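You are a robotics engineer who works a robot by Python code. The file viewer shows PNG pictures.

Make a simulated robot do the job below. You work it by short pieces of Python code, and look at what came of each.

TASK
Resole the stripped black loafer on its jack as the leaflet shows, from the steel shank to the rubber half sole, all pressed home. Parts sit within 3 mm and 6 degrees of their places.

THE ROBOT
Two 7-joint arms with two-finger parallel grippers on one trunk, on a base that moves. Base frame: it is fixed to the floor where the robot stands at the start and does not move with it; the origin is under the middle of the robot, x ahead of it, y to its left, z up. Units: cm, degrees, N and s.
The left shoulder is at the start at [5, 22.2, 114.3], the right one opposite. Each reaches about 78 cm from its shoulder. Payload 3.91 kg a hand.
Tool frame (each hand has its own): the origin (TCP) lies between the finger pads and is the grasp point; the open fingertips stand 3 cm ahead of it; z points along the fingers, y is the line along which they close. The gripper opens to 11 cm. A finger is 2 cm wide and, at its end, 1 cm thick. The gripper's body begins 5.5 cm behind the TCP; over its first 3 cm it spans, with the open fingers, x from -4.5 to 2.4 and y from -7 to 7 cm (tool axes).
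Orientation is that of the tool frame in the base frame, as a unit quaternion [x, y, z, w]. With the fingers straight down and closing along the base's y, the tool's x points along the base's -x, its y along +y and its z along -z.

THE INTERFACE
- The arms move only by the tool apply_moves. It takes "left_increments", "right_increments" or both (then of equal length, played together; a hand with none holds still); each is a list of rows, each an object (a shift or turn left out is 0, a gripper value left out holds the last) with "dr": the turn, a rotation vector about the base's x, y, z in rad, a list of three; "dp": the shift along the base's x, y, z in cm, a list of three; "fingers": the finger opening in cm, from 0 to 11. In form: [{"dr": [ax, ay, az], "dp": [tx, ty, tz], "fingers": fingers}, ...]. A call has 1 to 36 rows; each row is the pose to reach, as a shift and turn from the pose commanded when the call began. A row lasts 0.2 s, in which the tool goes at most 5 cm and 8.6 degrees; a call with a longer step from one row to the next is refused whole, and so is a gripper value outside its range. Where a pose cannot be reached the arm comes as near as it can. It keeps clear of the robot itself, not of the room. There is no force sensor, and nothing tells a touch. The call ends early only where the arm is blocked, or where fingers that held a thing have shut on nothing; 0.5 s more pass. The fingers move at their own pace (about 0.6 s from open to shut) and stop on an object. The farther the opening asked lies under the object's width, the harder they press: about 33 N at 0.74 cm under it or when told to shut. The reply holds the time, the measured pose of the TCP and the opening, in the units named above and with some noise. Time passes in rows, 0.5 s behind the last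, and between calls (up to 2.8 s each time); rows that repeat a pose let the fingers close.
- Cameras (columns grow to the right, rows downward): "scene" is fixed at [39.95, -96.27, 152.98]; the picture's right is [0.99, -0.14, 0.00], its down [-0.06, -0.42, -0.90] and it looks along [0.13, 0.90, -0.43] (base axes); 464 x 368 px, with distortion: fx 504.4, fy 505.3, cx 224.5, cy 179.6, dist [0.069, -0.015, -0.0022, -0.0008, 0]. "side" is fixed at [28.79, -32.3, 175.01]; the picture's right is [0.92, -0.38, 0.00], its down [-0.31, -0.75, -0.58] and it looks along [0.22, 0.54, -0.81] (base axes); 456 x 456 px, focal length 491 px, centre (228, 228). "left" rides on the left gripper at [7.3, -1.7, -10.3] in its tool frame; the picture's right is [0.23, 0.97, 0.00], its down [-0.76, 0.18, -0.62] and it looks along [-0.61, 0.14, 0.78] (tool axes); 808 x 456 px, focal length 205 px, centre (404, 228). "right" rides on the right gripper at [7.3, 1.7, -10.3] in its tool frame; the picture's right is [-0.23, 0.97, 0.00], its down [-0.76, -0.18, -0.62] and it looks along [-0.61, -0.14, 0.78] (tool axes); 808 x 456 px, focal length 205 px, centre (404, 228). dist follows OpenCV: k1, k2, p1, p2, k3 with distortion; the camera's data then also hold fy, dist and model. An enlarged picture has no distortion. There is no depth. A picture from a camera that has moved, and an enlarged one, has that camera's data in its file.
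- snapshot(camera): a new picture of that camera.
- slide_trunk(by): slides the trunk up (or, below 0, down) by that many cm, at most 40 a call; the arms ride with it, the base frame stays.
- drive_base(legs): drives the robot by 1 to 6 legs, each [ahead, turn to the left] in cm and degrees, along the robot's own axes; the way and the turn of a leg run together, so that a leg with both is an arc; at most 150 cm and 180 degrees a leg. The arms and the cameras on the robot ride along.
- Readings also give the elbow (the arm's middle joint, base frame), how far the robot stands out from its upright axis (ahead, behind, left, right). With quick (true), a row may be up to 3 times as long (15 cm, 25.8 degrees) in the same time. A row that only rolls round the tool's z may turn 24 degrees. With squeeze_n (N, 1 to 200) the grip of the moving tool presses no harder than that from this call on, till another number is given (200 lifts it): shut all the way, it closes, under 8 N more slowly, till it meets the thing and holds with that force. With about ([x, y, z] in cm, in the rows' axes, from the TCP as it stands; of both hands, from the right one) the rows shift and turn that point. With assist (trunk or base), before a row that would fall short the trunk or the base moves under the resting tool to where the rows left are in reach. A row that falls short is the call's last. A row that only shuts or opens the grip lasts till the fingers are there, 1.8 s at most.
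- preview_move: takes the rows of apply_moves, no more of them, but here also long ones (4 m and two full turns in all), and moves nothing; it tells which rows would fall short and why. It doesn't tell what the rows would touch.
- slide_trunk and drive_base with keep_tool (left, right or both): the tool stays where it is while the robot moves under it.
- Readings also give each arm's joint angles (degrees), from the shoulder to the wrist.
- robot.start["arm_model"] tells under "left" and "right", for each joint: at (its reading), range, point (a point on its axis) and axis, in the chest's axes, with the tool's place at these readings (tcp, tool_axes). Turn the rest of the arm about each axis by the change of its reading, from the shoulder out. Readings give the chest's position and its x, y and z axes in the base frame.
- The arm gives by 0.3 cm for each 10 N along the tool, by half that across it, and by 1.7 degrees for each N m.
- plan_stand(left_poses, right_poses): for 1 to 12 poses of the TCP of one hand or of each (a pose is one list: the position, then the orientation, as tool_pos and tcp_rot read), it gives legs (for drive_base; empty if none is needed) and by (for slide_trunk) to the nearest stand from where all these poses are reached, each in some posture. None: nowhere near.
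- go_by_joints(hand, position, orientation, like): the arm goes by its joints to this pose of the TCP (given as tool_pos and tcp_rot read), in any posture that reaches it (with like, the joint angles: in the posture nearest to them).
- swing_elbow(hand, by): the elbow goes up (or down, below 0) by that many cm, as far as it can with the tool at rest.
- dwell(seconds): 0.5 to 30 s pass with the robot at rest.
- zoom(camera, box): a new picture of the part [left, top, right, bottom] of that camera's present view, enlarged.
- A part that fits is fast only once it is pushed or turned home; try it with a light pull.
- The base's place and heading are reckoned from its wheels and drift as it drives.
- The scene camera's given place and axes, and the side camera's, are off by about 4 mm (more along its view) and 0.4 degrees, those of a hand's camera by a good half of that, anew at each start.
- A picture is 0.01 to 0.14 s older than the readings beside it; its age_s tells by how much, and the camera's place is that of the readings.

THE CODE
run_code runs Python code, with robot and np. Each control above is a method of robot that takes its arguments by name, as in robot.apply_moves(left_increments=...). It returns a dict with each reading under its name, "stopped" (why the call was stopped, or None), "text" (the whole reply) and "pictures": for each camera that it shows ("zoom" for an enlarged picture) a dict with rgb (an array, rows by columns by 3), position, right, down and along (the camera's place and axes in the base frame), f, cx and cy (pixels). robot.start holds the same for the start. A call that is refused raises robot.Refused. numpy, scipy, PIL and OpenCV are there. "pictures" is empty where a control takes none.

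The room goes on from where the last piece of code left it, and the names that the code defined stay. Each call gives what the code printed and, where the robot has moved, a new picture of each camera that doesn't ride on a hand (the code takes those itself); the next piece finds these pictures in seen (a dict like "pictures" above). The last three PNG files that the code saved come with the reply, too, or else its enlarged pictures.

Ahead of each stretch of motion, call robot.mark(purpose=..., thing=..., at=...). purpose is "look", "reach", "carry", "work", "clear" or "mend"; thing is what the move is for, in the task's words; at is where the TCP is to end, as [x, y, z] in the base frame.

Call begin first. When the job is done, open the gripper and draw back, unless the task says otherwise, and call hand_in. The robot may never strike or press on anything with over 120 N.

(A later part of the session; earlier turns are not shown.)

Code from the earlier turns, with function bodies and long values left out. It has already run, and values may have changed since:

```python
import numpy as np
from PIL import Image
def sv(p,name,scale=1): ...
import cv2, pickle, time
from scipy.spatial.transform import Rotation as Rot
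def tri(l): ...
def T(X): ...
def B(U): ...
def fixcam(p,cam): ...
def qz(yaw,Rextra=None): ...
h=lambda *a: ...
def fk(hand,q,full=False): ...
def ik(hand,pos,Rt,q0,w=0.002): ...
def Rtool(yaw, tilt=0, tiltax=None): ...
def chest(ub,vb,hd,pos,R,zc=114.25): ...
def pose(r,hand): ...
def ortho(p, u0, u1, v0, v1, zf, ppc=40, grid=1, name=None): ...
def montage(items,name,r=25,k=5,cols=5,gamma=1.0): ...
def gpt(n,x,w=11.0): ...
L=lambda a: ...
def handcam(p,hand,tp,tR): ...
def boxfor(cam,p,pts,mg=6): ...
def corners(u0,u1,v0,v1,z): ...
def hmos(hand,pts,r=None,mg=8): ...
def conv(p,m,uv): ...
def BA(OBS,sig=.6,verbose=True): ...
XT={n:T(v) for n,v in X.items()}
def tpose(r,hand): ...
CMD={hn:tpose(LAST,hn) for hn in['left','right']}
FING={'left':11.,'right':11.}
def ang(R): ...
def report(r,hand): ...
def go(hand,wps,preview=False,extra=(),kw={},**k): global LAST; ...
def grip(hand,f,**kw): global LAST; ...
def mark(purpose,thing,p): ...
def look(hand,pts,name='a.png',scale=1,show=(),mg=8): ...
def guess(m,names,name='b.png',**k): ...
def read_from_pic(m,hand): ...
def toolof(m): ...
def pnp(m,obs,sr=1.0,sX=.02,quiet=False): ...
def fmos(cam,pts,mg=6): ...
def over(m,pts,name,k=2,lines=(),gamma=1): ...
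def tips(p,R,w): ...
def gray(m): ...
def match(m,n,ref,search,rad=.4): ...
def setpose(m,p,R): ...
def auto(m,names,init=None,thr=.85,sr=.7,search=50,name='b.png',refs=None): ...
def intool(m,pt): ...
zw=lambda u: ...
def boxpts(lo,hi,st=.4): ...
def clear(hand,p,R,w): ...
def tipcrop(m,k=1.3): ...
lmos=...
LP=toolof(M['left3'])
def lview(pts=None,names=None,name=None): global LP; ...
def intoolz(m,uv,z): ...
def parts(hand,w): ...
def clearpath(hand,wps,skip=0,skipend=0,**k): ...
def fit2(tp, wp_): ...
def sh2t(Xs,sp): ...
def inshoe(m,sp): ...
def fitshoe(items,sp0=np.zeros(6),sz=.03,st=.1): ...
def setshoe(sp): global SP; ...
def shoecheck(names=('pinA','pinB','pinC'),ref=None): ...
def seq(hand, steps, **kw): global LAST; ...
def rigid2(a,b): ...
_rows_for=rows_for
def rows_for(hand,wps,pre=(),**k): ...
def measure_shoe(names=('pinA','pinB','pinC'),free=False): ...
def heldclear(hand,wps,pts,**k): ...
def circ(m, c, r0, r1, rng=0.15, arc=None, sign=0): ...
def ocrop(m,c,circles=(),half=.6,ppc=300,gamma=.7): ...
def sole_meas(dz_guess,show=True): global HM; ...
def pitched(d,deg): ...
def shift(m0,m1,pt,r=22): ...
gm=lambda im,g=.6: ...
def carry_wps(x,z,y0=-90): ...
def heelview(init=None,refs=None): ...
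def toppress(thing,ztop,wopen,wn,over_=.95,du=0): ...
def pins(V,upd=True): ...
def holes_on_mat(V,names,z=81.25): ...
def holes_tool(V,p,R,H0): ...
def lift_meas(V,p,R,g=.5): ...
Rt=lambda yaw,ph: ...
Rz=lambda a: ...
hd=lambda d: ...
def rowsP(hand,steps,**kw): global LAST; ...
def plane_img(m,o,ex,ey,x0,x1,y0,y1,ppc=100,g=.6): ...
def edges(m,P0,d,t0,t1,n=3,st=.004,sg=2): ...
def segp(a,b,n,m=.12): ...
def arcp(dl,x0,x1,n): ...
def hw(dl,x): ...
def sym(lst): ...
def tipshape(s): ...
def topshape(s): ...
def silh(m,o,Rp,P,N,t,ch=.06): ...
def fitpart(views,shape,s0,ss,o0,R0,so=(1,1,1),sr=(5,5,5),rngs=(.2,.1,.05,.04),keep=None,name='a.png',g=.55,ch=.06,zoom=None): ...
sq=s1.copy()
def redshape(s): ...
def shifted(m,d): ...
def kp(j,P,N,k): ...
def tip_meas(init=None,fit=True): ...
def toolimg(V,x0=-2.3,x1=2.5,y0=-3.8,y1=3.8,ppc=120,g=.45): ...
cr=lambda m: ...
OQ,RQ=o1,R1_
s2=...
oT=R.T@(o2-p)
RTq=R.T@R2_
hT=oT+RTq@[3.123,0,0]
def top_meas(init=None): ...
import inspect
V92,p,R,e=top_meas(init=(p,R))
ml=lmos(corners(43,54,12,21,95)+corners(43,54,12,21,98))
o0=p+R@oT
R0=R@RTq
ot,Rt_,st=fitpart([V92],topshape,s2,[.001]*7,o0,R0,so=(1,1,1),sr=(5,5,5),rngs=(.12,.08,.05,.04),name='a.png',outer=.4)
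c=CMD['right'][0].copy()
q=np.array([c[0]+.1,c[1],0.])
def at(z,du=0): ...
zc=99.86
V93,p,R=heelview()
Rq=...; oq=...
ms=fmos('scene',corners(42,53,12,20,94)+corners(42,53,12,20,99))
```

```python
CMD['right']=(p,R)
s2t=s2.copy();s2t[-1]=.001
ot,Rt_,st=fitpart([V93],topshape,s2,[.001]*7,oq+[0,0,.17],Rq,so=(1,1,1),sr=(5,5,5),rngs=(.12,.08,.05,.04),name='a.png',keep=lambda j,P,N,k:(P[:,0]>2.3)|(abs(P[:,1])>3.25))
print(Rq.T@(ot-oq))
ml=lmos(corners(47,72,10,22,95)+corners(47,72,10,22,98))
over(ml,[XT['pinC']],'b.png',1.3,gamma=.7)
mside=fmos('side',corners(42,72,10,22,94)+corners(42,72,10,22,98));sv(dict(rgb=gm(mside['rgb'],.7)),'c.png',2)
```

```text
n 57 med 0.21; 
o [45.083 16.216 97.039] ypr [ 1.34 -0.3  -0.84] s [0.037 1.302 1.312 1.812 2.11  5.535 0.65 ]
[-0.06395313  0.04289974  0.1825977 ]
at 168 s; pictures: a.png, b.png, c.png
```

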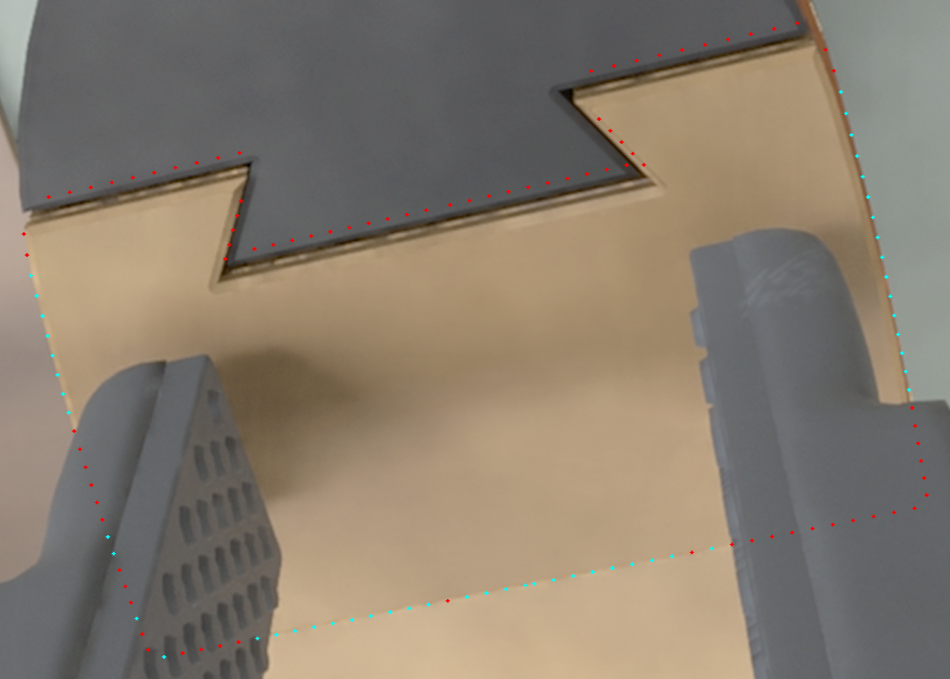

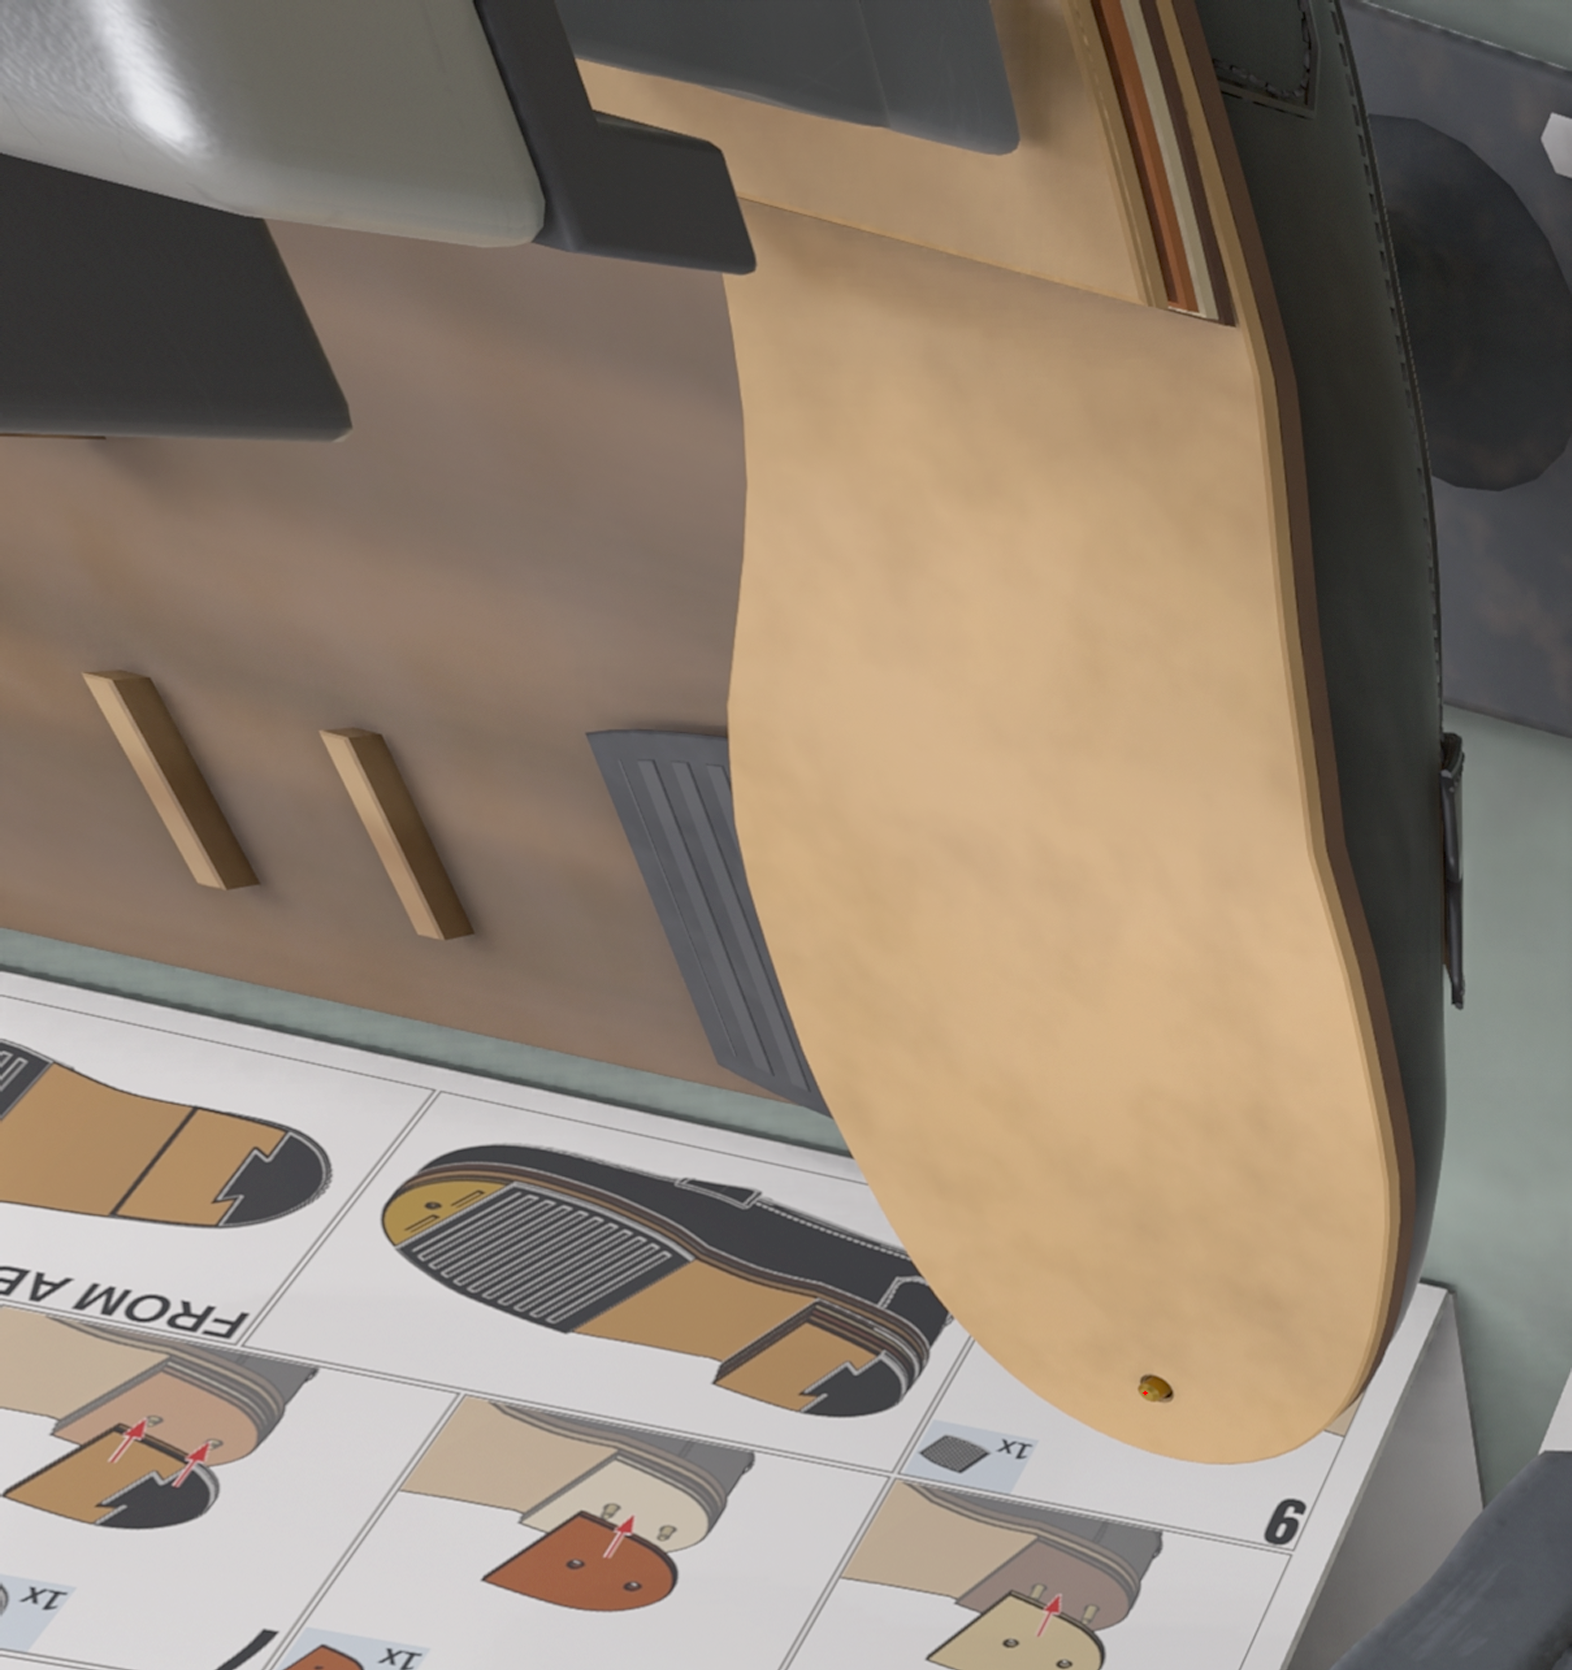

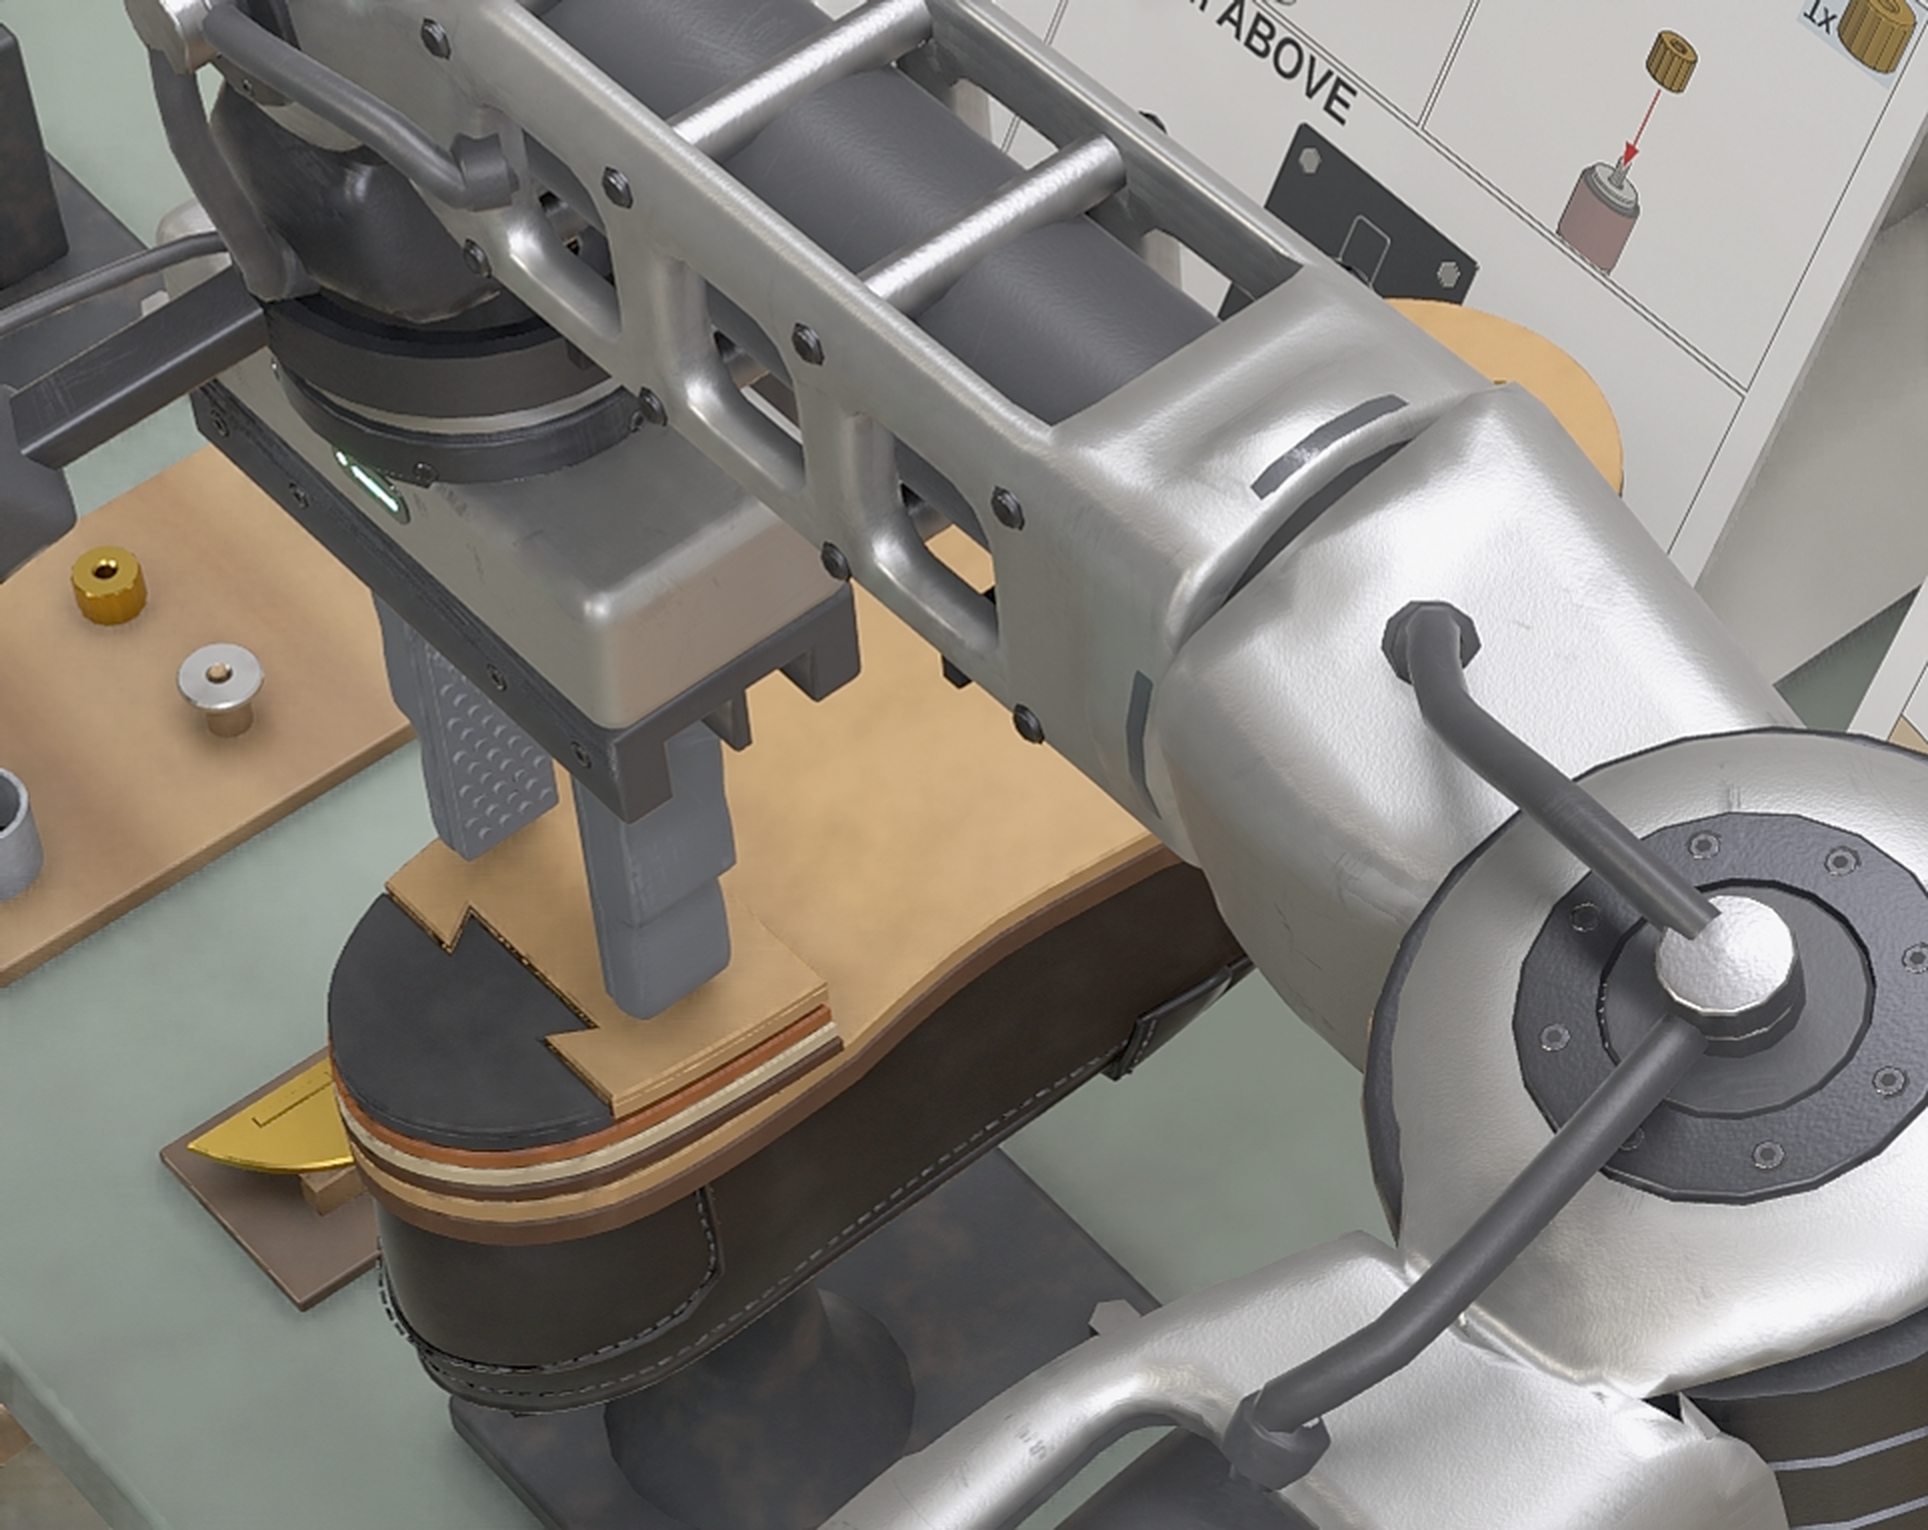

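```python
q=np.array([48.4,16.28,0.]);zc=99.86
mark('work','tan top piece',at(zc))
ml0=lmos(corners(47,54,12,21,95)+corners(47,54,12,21,98))
seq('right',[(at(zc+.55),None),(at(zc+.25),None),(at(zc-.05),None),(at(zc-.35),None),(at(zc-.7),None),(at(zc-1.02),None)])
cm=CMD['right']
V94,p,R=heelview(init=(at(zc),cm[1]))
print('force',(p[2]-cm[0][2])/.03)
sv(dict(rgb=gm(V94['rgb'],.6)),'a.png',.8)
ms=fmos('scene',corners(42,53,12,20,94)+corners(42,53,12,20,99))
sv(dict(rgb=gm(ms['rgb'],.7)),'b.png',3)
```

```text
t 169.6 read [ 47.94  16.28 100.23] [ 1.47 -0.5   0.27] cmd [48.4  16.28 98.84] [ 1.61 -0.   -0.04] w 3.59 q [101.   6. -92.  97. -79.  87. -90.] elbow [ 47. -12. 120.] chest 114.41  
(1289, 1802, 3)
{'eH': [0.0, 0.1], 'eN': [0.1, -0.0], 'eF': [0.0, 0.2], 'pm1': [-0.0, 0.1], 'pm2': [0.1, 0.0], 'pm3': [-0.3, -0.1], 'pm4': [-0.1, -0.0], 'ra1': [-0.3, 0.0], 'ra2': [0.1, -0.2], 'ra3': [-0.3, 0.1], 'ra4': [0.1, 0.1], 'ra5': [0.3, 0.1], 'ra7': [0.1, -0.1], 'mN2': [0.3, -0.1], 'er1': [-0.1, -0.1], 'er2': [0.0, -0.1]}
PnP [48.354 16.227 99.855] [ 1.56 -0.31  0.07] tip [48.37  16.231 96.855] | read [ 48.01  16.36 100.24] [ 1.64 -0.45  0.16] | diff [ 0.34 -0.14 -0.39] | vs cmd [-0.05 -0.05  1.02]
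force 33.835517420804706
at 170 s; pictures: scene, side, a.png, b.png
```

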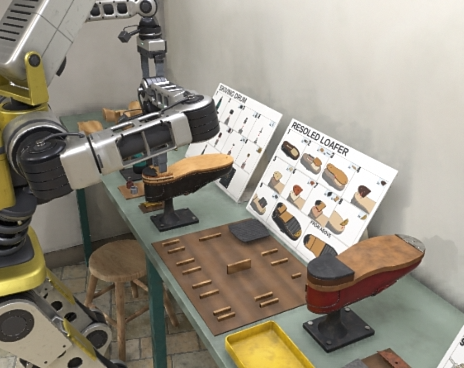

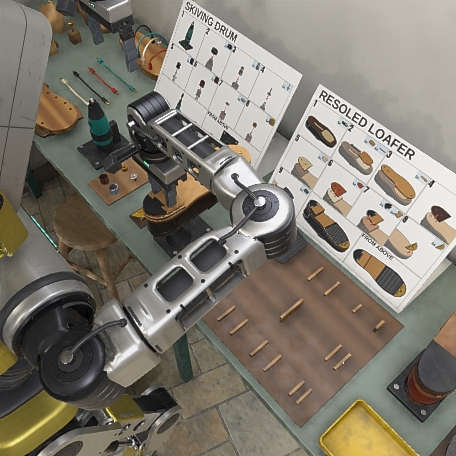

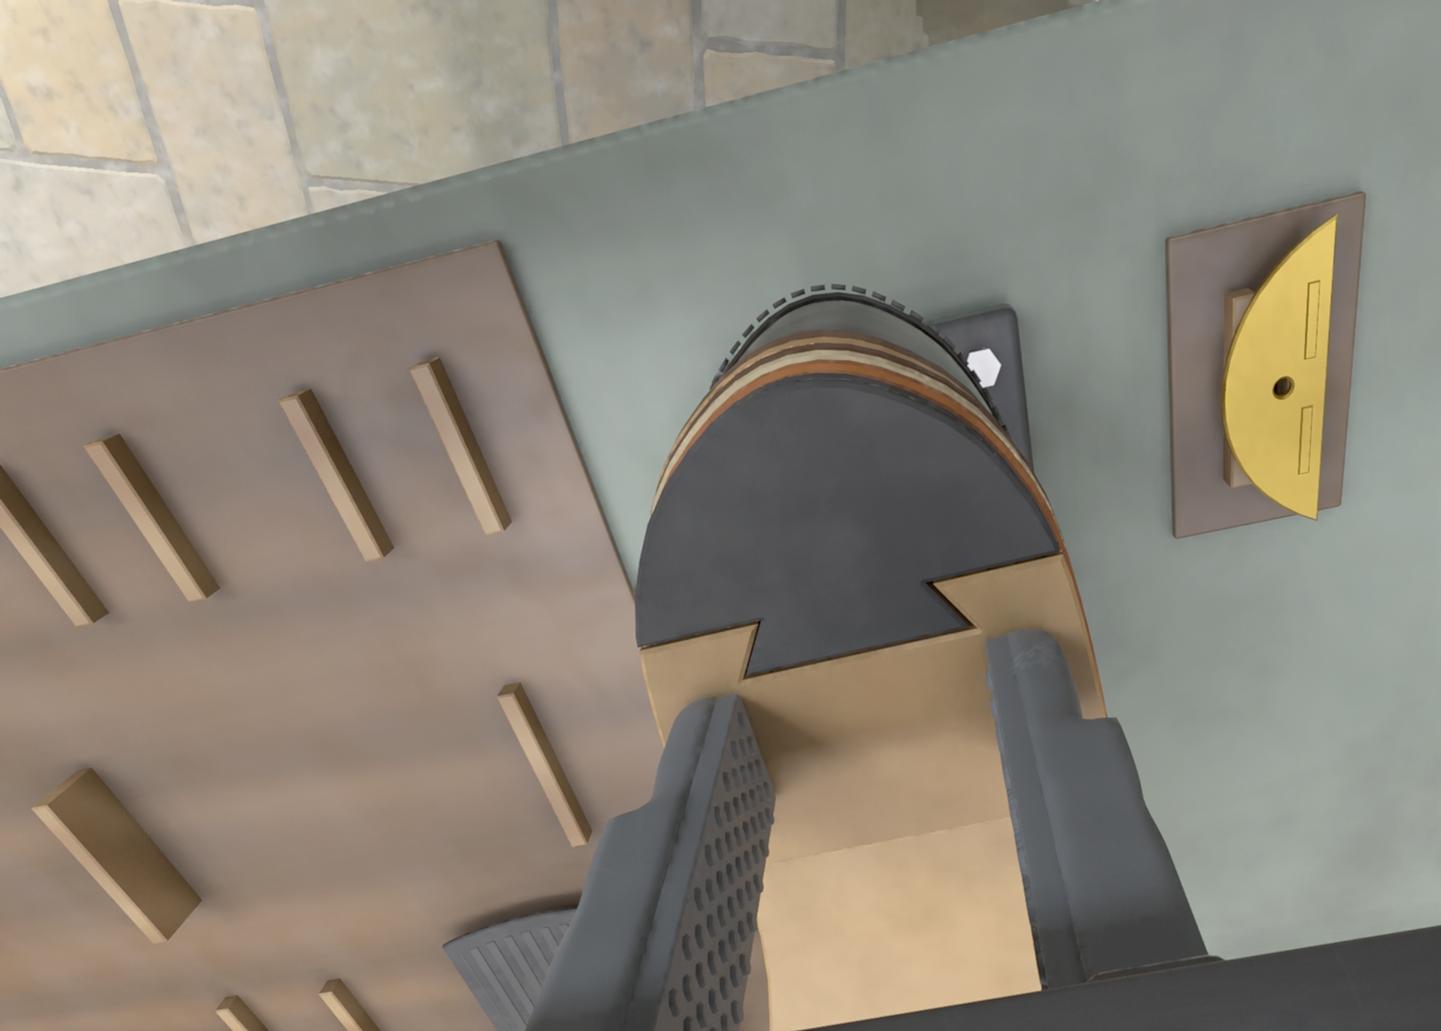

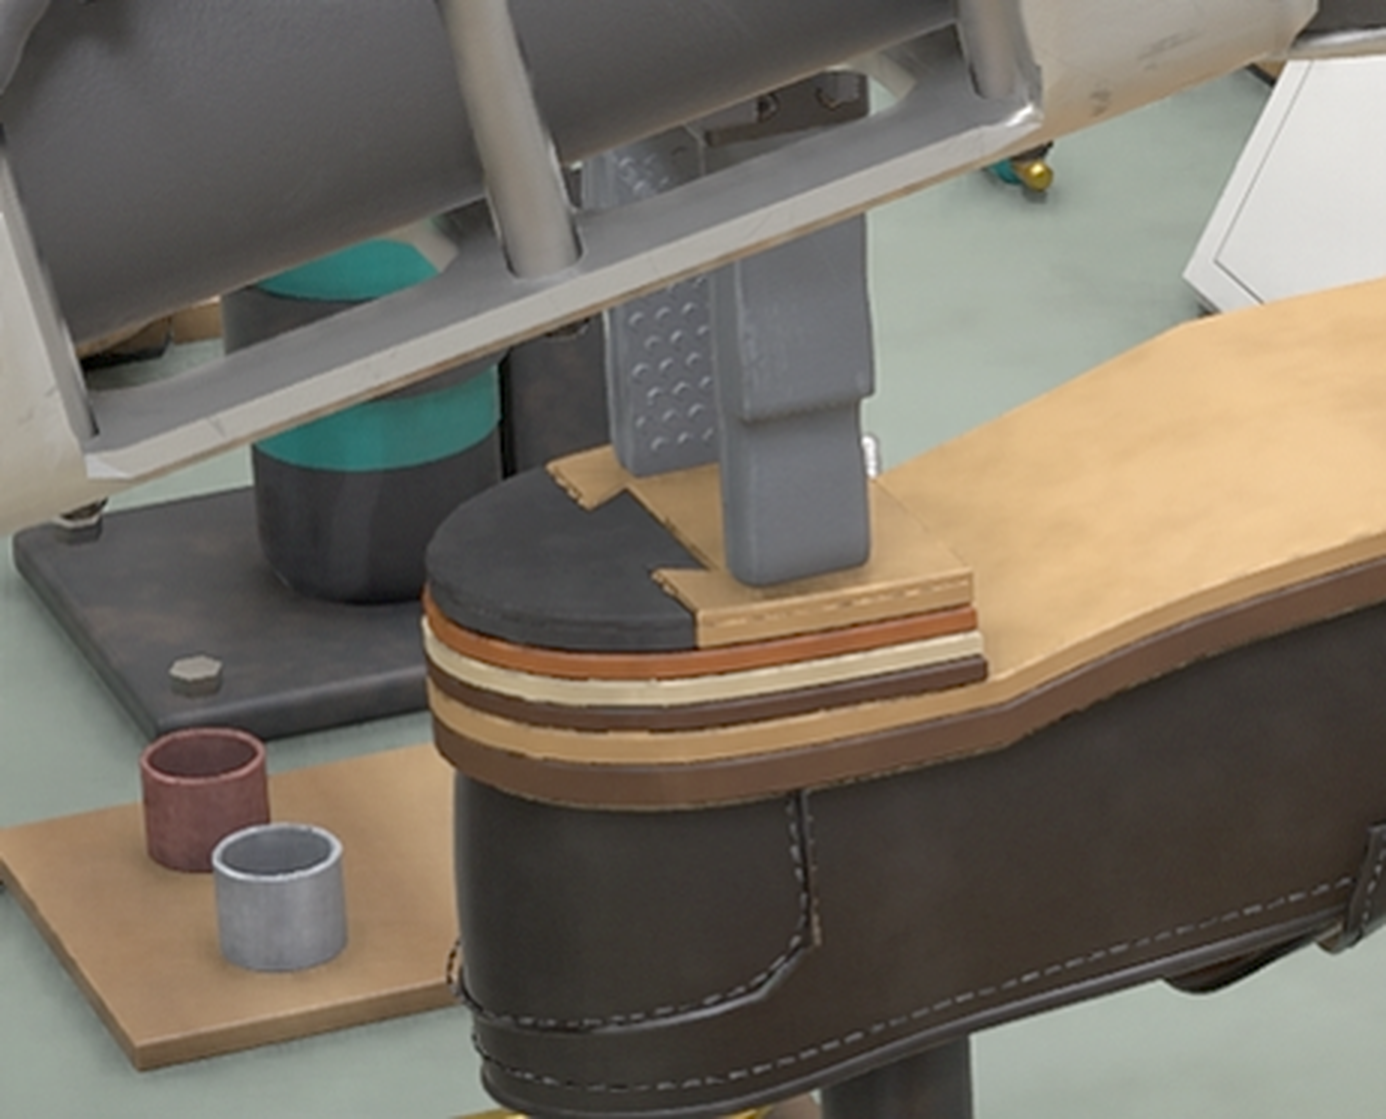

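```python
q=np.array([48.4,16.25,0.])
mark('work','tan top piece',at(99.65))
seq('right',[(at(zc-.5),None),(at(zc+.1),None),(at(zc+.45),None),(at(zc+.5),7.6),(at(zc+.1),None),(at(zc-.3),None),(at(99.42),None)])
pts_=corners(42,53,12,20,94)+corners(42,53,12,20,99)
ms0=fmos('scene',pts_)
V95,p,R=heelview()
sv(dict(rgb=gm(ms0['rgb'],.7)),'b.png',3)
oq,Rq,_=fitpart([V95],tipshape,sq,[.001]*6,OQ,RQ,so=(1,1,.003),sr=(.05,.05,2),rngs=(.1,.06,.04),name=None,keep=lambda j,P,N,k:(P[:,0]<9))
print('centre line at TCP',(oq+Rq@[p[0]+.9-oq[0],0,0]).round(3))
```

```text
t 171.8 read [47.94 16.16 99.58] [ 1.58 -0.11 -0.02] cmd [48.4  16.25 99.42] [ 1.61 -0.   -0.04] w 7.61 q [101.   6. -93.  98. -80.  87. -90.] elbow [ 47. -13. 120.] chest 114.32  
(1298, 1833, 3)
{'eH': [0.1, 0.2], 'eN': [-0.0, -0.1], 'eF': [0.1, 0.3], 'uNB': [0.2, -0.2], 'pm1': [-0.2, 0.1], 'pm2': [0.2, 0.0], 'pm3': [-0.4, -0.0], 'pm4': [0.1, 0.2], 'ra1': [-0.3, 0.2], 'ra2': [0.1, -0.0], 'ra3': [-0.0, -0.0], 'ra4': [-0.1, 0.0], 'ra5': [0.0, -0.1], 'ra7': [0.1, 0.2], 'mN2': [0.5, -0.2], 'er1': [-0.2, -0.4], 'er2': [-0.1, -0.1]}
PnP [48.333 16.142 99.312] [ 1.56 -0.09 -0.01] tip [48.338 16.142 96.312] | read [48.08 16.2  99.71] [ 1.65 -0.11 -0.11] | diff [ 0.25 -0.06 -0.39] | vs cmd [-0.07 -0.11 -0.11]
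n 76 med 0.68; 
o [45.139 16.161 96.857] ypr [ 0.54 -0.09 -0.01] s [0.035 1.205 1.213 1.726 2.008 0.578]
centre line at TCP [49.233 16.2   96.863]
at 172 s; pictures: scene, side, b.png
```

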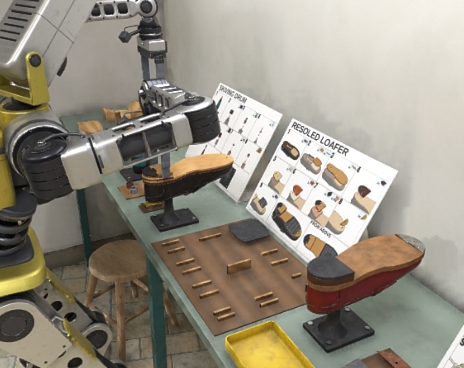

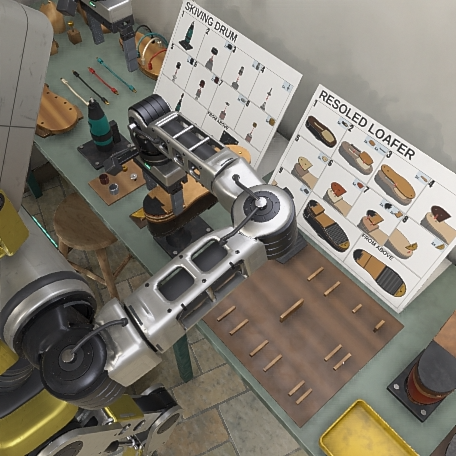

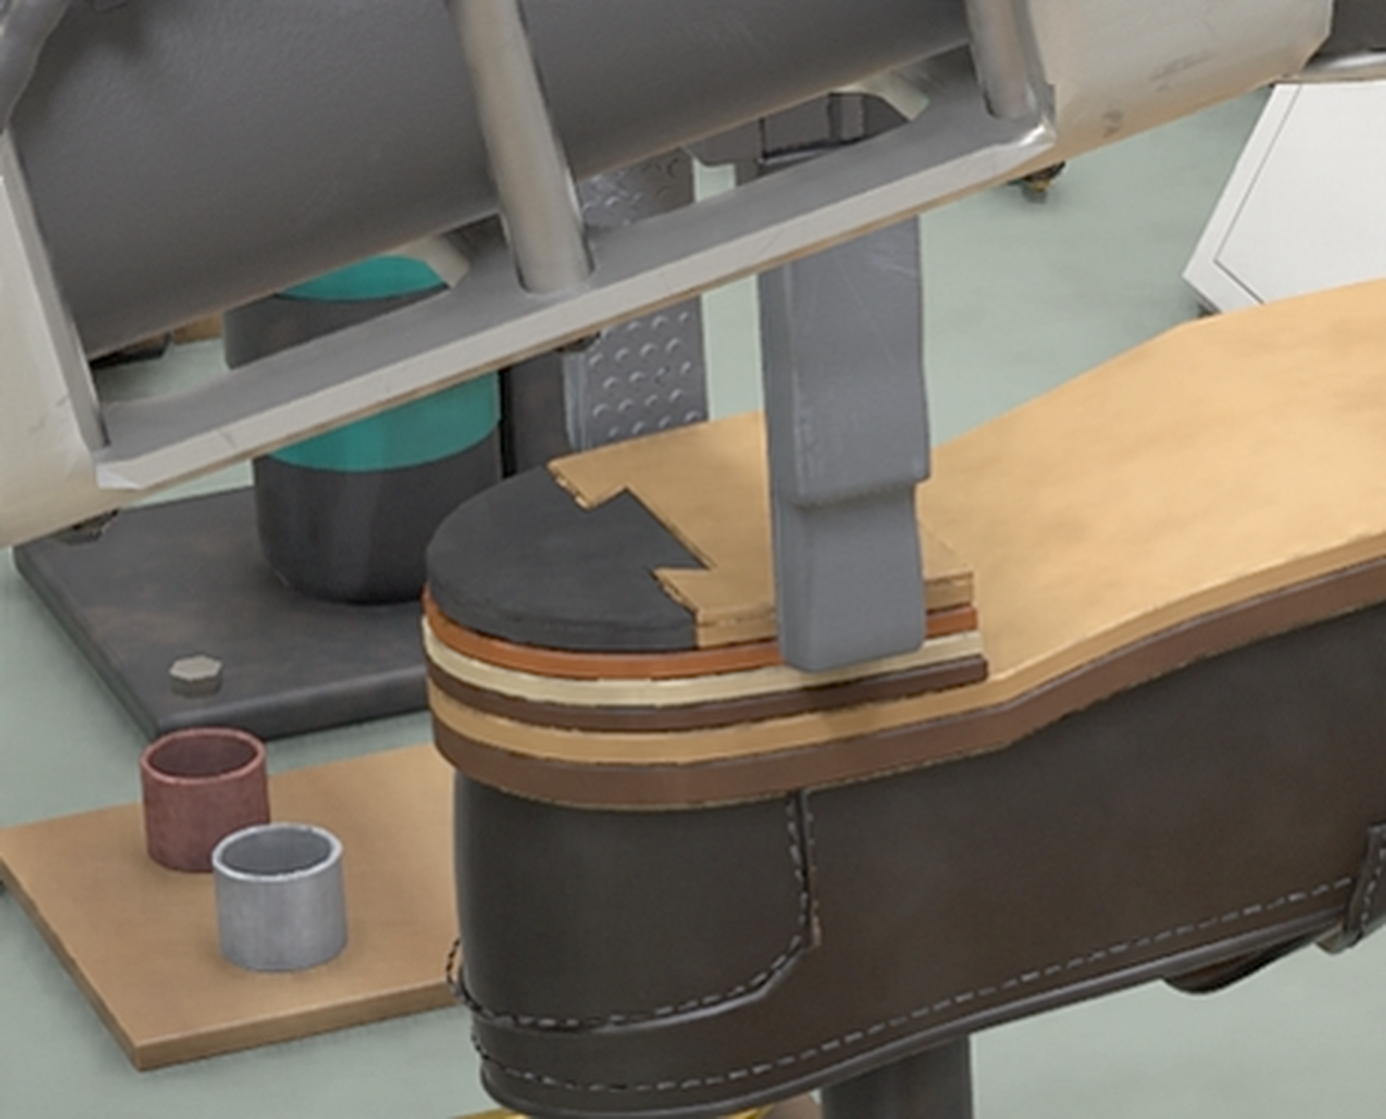

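```python
CMD['right']=(p,R)
c=p+np.array([0,.08,.08])
seq('right',[(c,7.3),(c,0),(c+[0,0,.13],None),(c+[0,0,.26],None)],squeeze_n=1)
ms1=fmos('scene',pts_)
V96,p,R=heelview()
a,b=gm(ms0['rgb'],.7),gm(ms1['rgb'],.7)
Image.fromarray(cv2.resize(np.hstack([a,b]),None,fx=2.1,fy=2.1,interpolation=cv2.INTER_CUBIC)).save('a.png')
for nm,pt in [('top front',[50.5,12.8,96.6]),('red front',[50.5,12.8,96.0]),('heel back',[43.5,14,95]),('upper',[48.5,13,92.5])]:
    print(nm,shift(ms0,ms1,np.array(pt),6))
```

```text
t 173.6 read [48.05 16.27 99.9 ] [ 1.7   0.02 -0.11] cmd [48.33 16.22 99.65] [ 1.56 -0.09 -0.01] w 6.91 q [101.   6. -92.  97. -79.  87. -90.] elbow [ 47. -13. 120.] chest 114.32  
(1291, 1818, 3)
{'eH': [-0.0, -0.0], 'eN': [-0.1, -0.2], 'eF': [0.1, 0.2], 'uNB': [-0.1, -0.1], 'pm1': [-0.1, 0.2], 'pm2': [0.2, -0.3], 'pm3': [-0.2, -0.1], 'pm4': [0.1, 0.1], 'ra1': [0.0, 0.3], 'ra2': [0.1, -0.0], 'ra3': [-0.0, -0.0], 'ra4': [0.0, -0.1], 'ra5': [-0.3, -0.2], 'ra7': [-0.0, 0.1], 'mN2': [0.3, -0.1], 'er1': [-0.2, 0.0], 'er2': [-0.0, 0.0]}
PnP [48.336 16.246 99.497] [ 1.59  0.07 -0.03] tip [48.332 16.244 96.498] | read [48.01 16.27 99.98] [ 1.73 -0.06 -0.03] | diff [ 0.33 -0.02 -0.48] | vs cmd [ 0.    0.02 -0.15]
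top front (array([-0.119, -0.068]), 0.97)
red front (array([ 0.034, -0.096]), 0.96)
heel back (array([-0.113, -0.158]), 0.99)
upper (array([0.2  , 0.274]), 0.76)
at 174 s; pictures: scene, side, a.png
```

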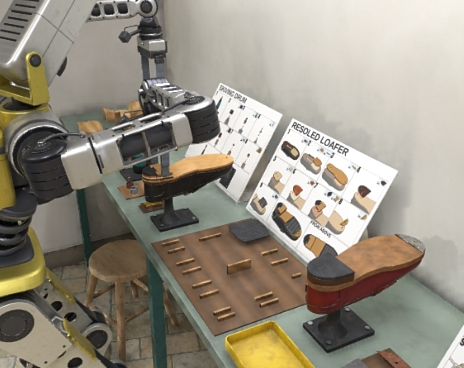

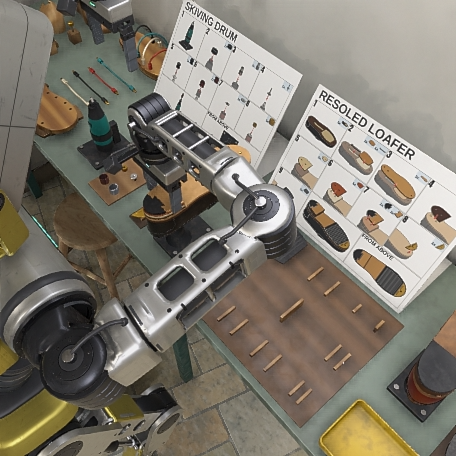

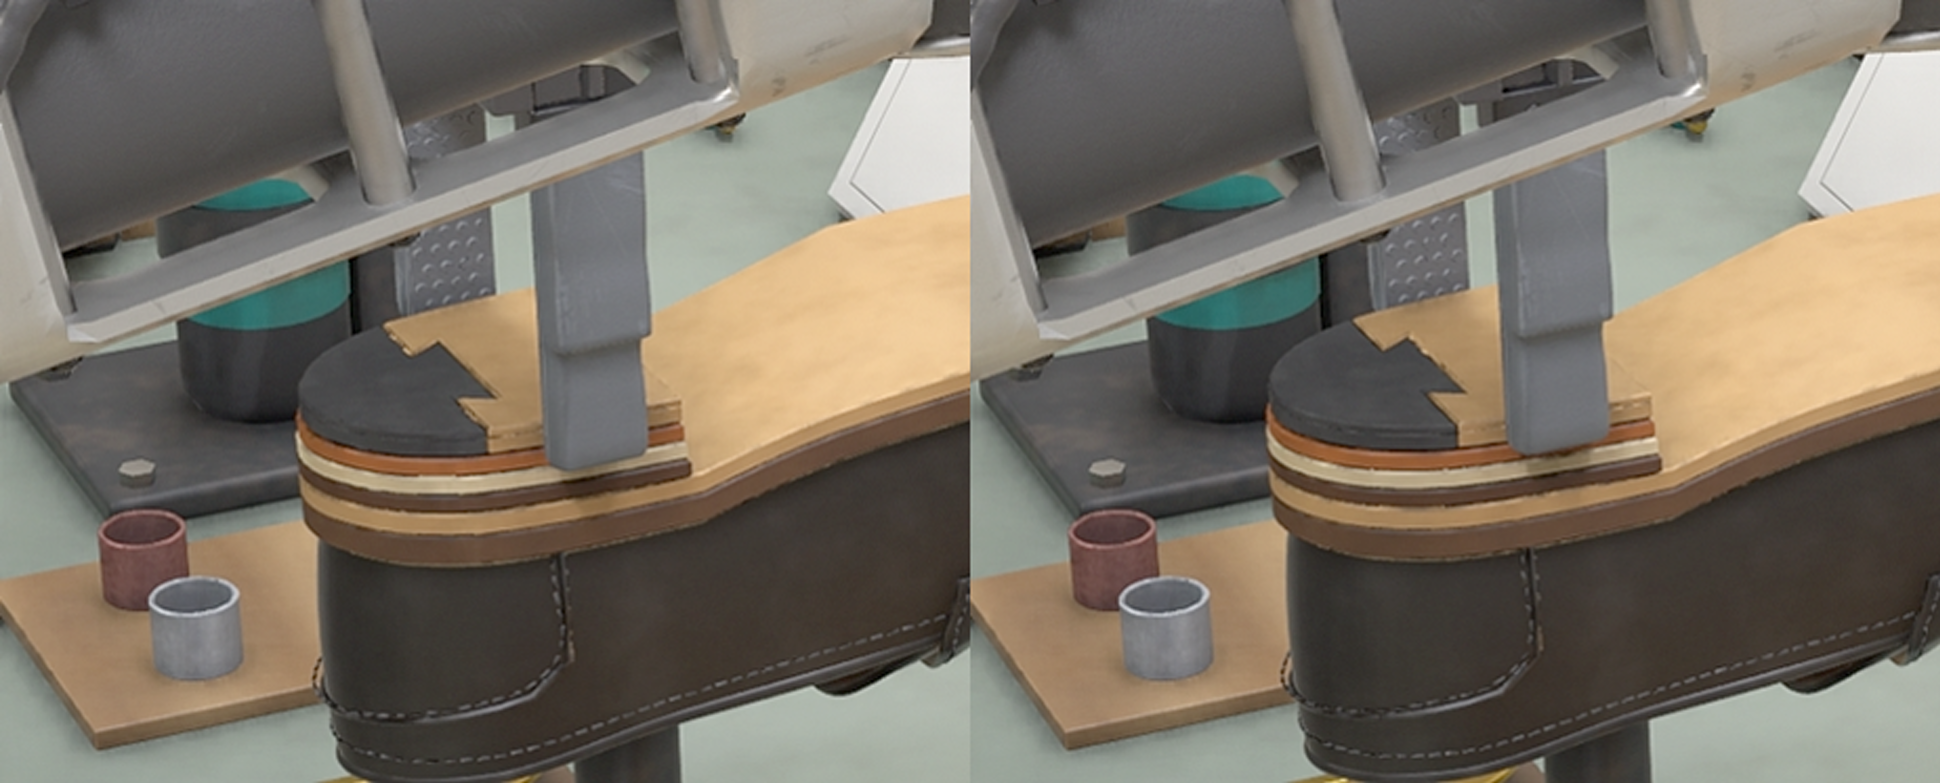

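```python
MLp=lmos(corners(44,55,23,31,80)+corners(44,55,23,31,82))
ims=[gm(ortho(m,44.5,54,24,30,81.12,ppc=100,grid=1),.8) for m in (V96,MLp)]
Image.fromarray(np.hstack(ims)).save('a.png')
sv(dict(rgb=gm(MLp['rgb'],.8)),'b.png',3)
print(T(MLp['C']),T(V96['C']))
```

```text
[ 48.3050077   38.19100058 127.41611852] [ 40.97567549  17.95708435 110.05662369]
at 174 s; pictures: a.png
```

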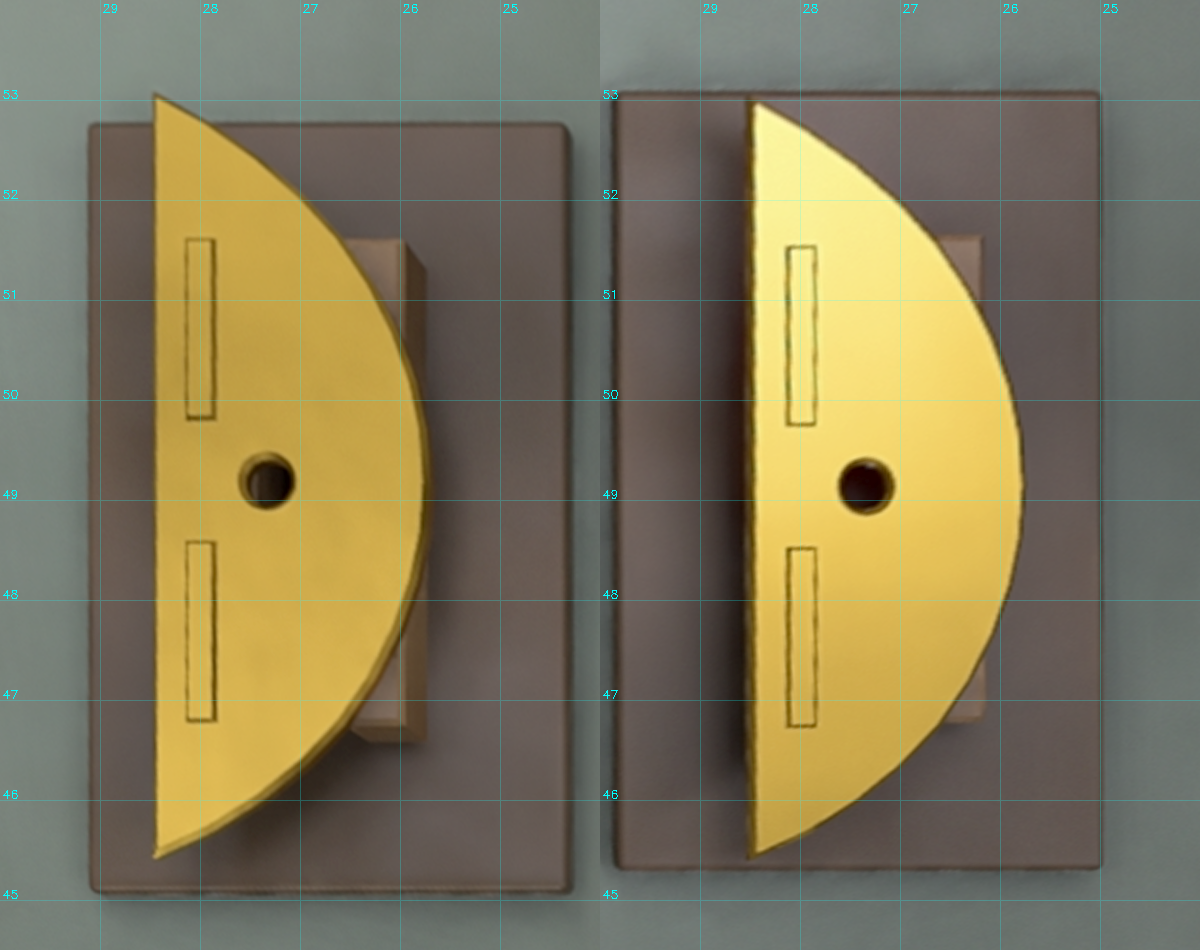

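```python
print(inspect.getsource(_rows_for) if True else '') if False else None
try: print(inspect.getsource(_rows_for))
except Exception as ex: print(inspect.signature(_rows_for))
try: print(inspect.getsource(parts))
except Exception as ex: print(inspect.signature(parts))
csave=CMD['right'];fsave=FING['right']
CMD['right']=(np.array([48.33,16.22,99.39]),csave[1]);FING['right']=7.8
wpsE=[(np.array([48.4,17.2,101.6]),Rtool(-8),8.2),(np.array([48.8,22.5,100.8]),Rtool(-62),8.8),(np.array([49.15,26.8,94]),Rtool(-88),8.8),(np.array([49.23,28.4,86.6]),Rtool(-90),8.8)]
clearpath('right',wpsE,pre=(.5,1.1))
r=go('right',wpsE,preview=True,pre=(.5,1.1))
# clearance to the left hand
from scipy.spatial import cKDTree
Lp=np.vstack([LP[0]+v@LP[1].T for v in parts('left',11).values()])
th=np.linspace(0,2*np.pi,24)
def wrist(r=6.5): return np.array([[r*np.cos(t),r*np.sin(t),z] for t in th for z in np.arange(-32,-10,1.)])
Lp=np.vstack([Lp,LP[0]+wrist()@LP[1].T]);LT=cKDTree(Lp)
def leftclear(wps,**k):
    rows,_,_=rows_for('right',wps,**k);p0,R0=CMD['right'];P=np.vstack(list(parts('right',9).values())+[wrist()]);o=[]
    for r_ in rows: o.append(LT.query(p0+T(r_['dp'])+P@(Rot.from_rotvec(T(r_['dr'])).as_matrix()@R0).T)[0].min())
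    print('left',np.round(o,1))
leftclear(wpsE,pre=(.5,1.1))
CMD['right']=csave;FING['right']=fsave
```

```text
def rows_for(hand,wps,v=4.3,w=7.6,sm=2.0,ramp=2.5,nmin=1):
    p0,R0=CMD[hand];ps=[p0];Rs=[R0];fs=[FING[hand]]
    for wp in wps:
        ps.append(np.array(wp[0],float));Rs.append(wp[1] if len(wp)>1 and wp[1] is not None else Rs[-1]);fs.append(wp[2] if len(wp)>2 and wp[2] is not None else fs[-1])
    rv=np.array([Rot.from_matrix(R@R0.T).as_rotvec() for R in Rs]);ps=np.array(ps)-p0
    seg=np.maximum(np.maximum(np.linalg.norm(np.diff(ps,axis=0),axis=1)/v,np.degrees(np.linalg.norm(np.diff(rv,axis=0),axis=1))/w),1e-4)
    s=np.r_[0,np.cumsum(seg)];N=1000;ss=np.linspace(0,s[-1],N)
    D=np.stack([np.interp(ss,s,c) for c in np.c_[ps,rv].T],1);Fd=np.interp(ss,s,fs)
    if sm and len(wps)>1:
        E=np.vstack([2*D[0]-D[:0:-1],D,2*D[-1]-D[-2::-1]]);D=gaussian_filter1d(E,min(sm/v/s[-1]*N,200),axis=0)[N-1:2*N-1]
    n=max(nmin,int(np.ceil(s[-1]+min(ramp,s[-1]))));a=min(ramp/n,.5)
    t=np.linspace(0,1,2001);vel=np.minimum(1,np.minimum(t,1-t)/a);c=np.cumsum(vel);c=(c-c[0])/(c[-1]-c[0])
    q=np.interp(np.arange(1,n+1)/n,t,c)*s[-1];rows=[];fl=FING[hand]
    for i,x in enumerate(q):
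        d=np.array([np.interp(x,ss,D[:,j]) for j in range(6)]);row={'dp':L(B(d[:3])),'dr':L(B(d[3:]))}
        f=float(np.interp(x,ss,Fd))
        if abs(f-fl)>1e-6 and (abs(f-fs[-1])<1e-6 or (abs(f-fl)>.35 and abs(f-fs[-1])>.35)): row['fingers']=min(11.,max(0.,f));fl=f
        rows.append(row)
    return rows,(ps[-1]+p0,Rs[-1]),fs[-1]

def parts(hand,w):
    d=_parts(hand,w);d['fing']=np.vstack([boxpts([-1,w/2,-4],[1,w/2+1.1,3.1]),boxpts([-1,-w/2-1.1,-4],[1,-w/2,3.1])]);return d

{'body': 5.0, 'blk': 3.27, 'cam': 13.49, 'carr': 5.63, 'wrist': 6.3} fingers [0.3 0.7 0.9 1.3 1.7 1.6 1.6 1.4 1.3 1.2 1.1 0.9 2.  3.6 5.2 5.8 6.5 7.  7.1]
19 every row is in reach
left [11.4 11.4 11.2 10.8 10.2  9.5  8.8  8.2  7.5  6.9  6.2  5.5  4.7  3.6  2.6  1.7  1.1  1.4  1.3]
at 174 s; pictures: scene, side
```

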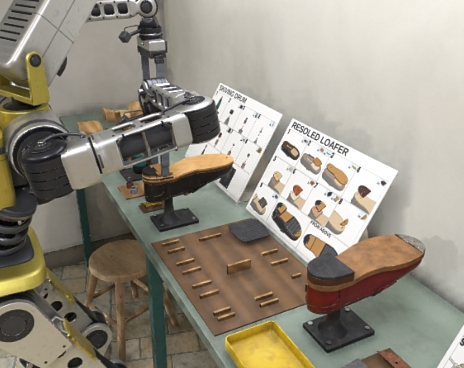

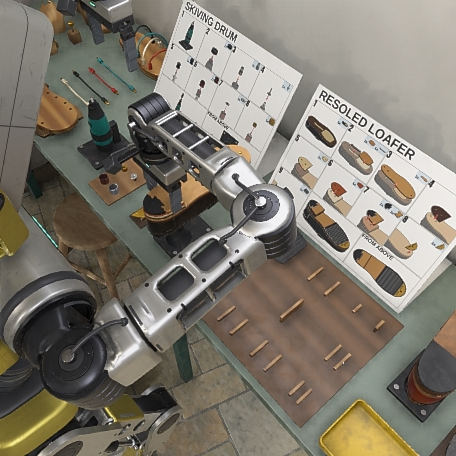

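```python
am=robot.start['arm_model']['right']
print(am if len(str(am))<2500 else str(am)[:2500])
pp=p
ring=lambda r,z:np.array([pp+[r*np.cos(t),r*np.sin(t),z] for t in np.linspace(0,2*np.pi,40)])
mw=fmos('scene',corners(36,62,-18,42,96)+corners(36,62,-18,42,135))
over(mw,[],'a.png',1.3,lines=[ring(6.5,z) for z in (12,20,26,32)],gamma=.8)
mw2=fmos('side',corners(38,60,0,42,96)+corners(38,60,0,42,135))
over(mw2,[],'b.png',1,lines=[ring(6.5,z) for z in (12,20,26,32)],gamma=.8)
print(mw['rgb'].shape,mw2['rgb'].shape)
```

```text
{'at': [111.09, 33.03, -66.51, 108.81, -59.17, 115.16, -93.34], 'range': [[-66.0, 170.0], [-23.0, 147.0], [-147.0, 147.0], [2.0, 144.0], [-164.0, 164.0], [-115.0, 115.0], [-172.0, 172.0]], 'point': [[5.0, -15.78, 0.0], [5.0, -22.22, 0.0], [11.98, -27.09, 2.69], [28.92, -36.91, 10.08], [31.11, -29.12, 14.93], [32.16, -11.42, 23.25], [32.15, -11.42, 17.75]], 'axis': [[0.0, -1.0, 0.0], [0.3598, 0.0, -0.933], [0.7822, -0.5451, 0.3017], [-0.5327, -0.3342, 0.7775], [0.0536, 0.9036, 0.4251], [-0.9983, 0.0589, 0.0005], [-0.0005, -0.0001, -1.0]], 'slides': [False, False, False, False, False, False, False], 'tcp': [32.15, -11.42, 4.25], 'tool_axes': [[-1.0, 0.0007, 0.0005], [0.0007, 1.0, -0.0001], [-0.0005, -0.0001, -1.0]]}
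(1468, 1254, 3) (1726, 1693, 3)
at 174 s; pictures: a.png, b.png
```

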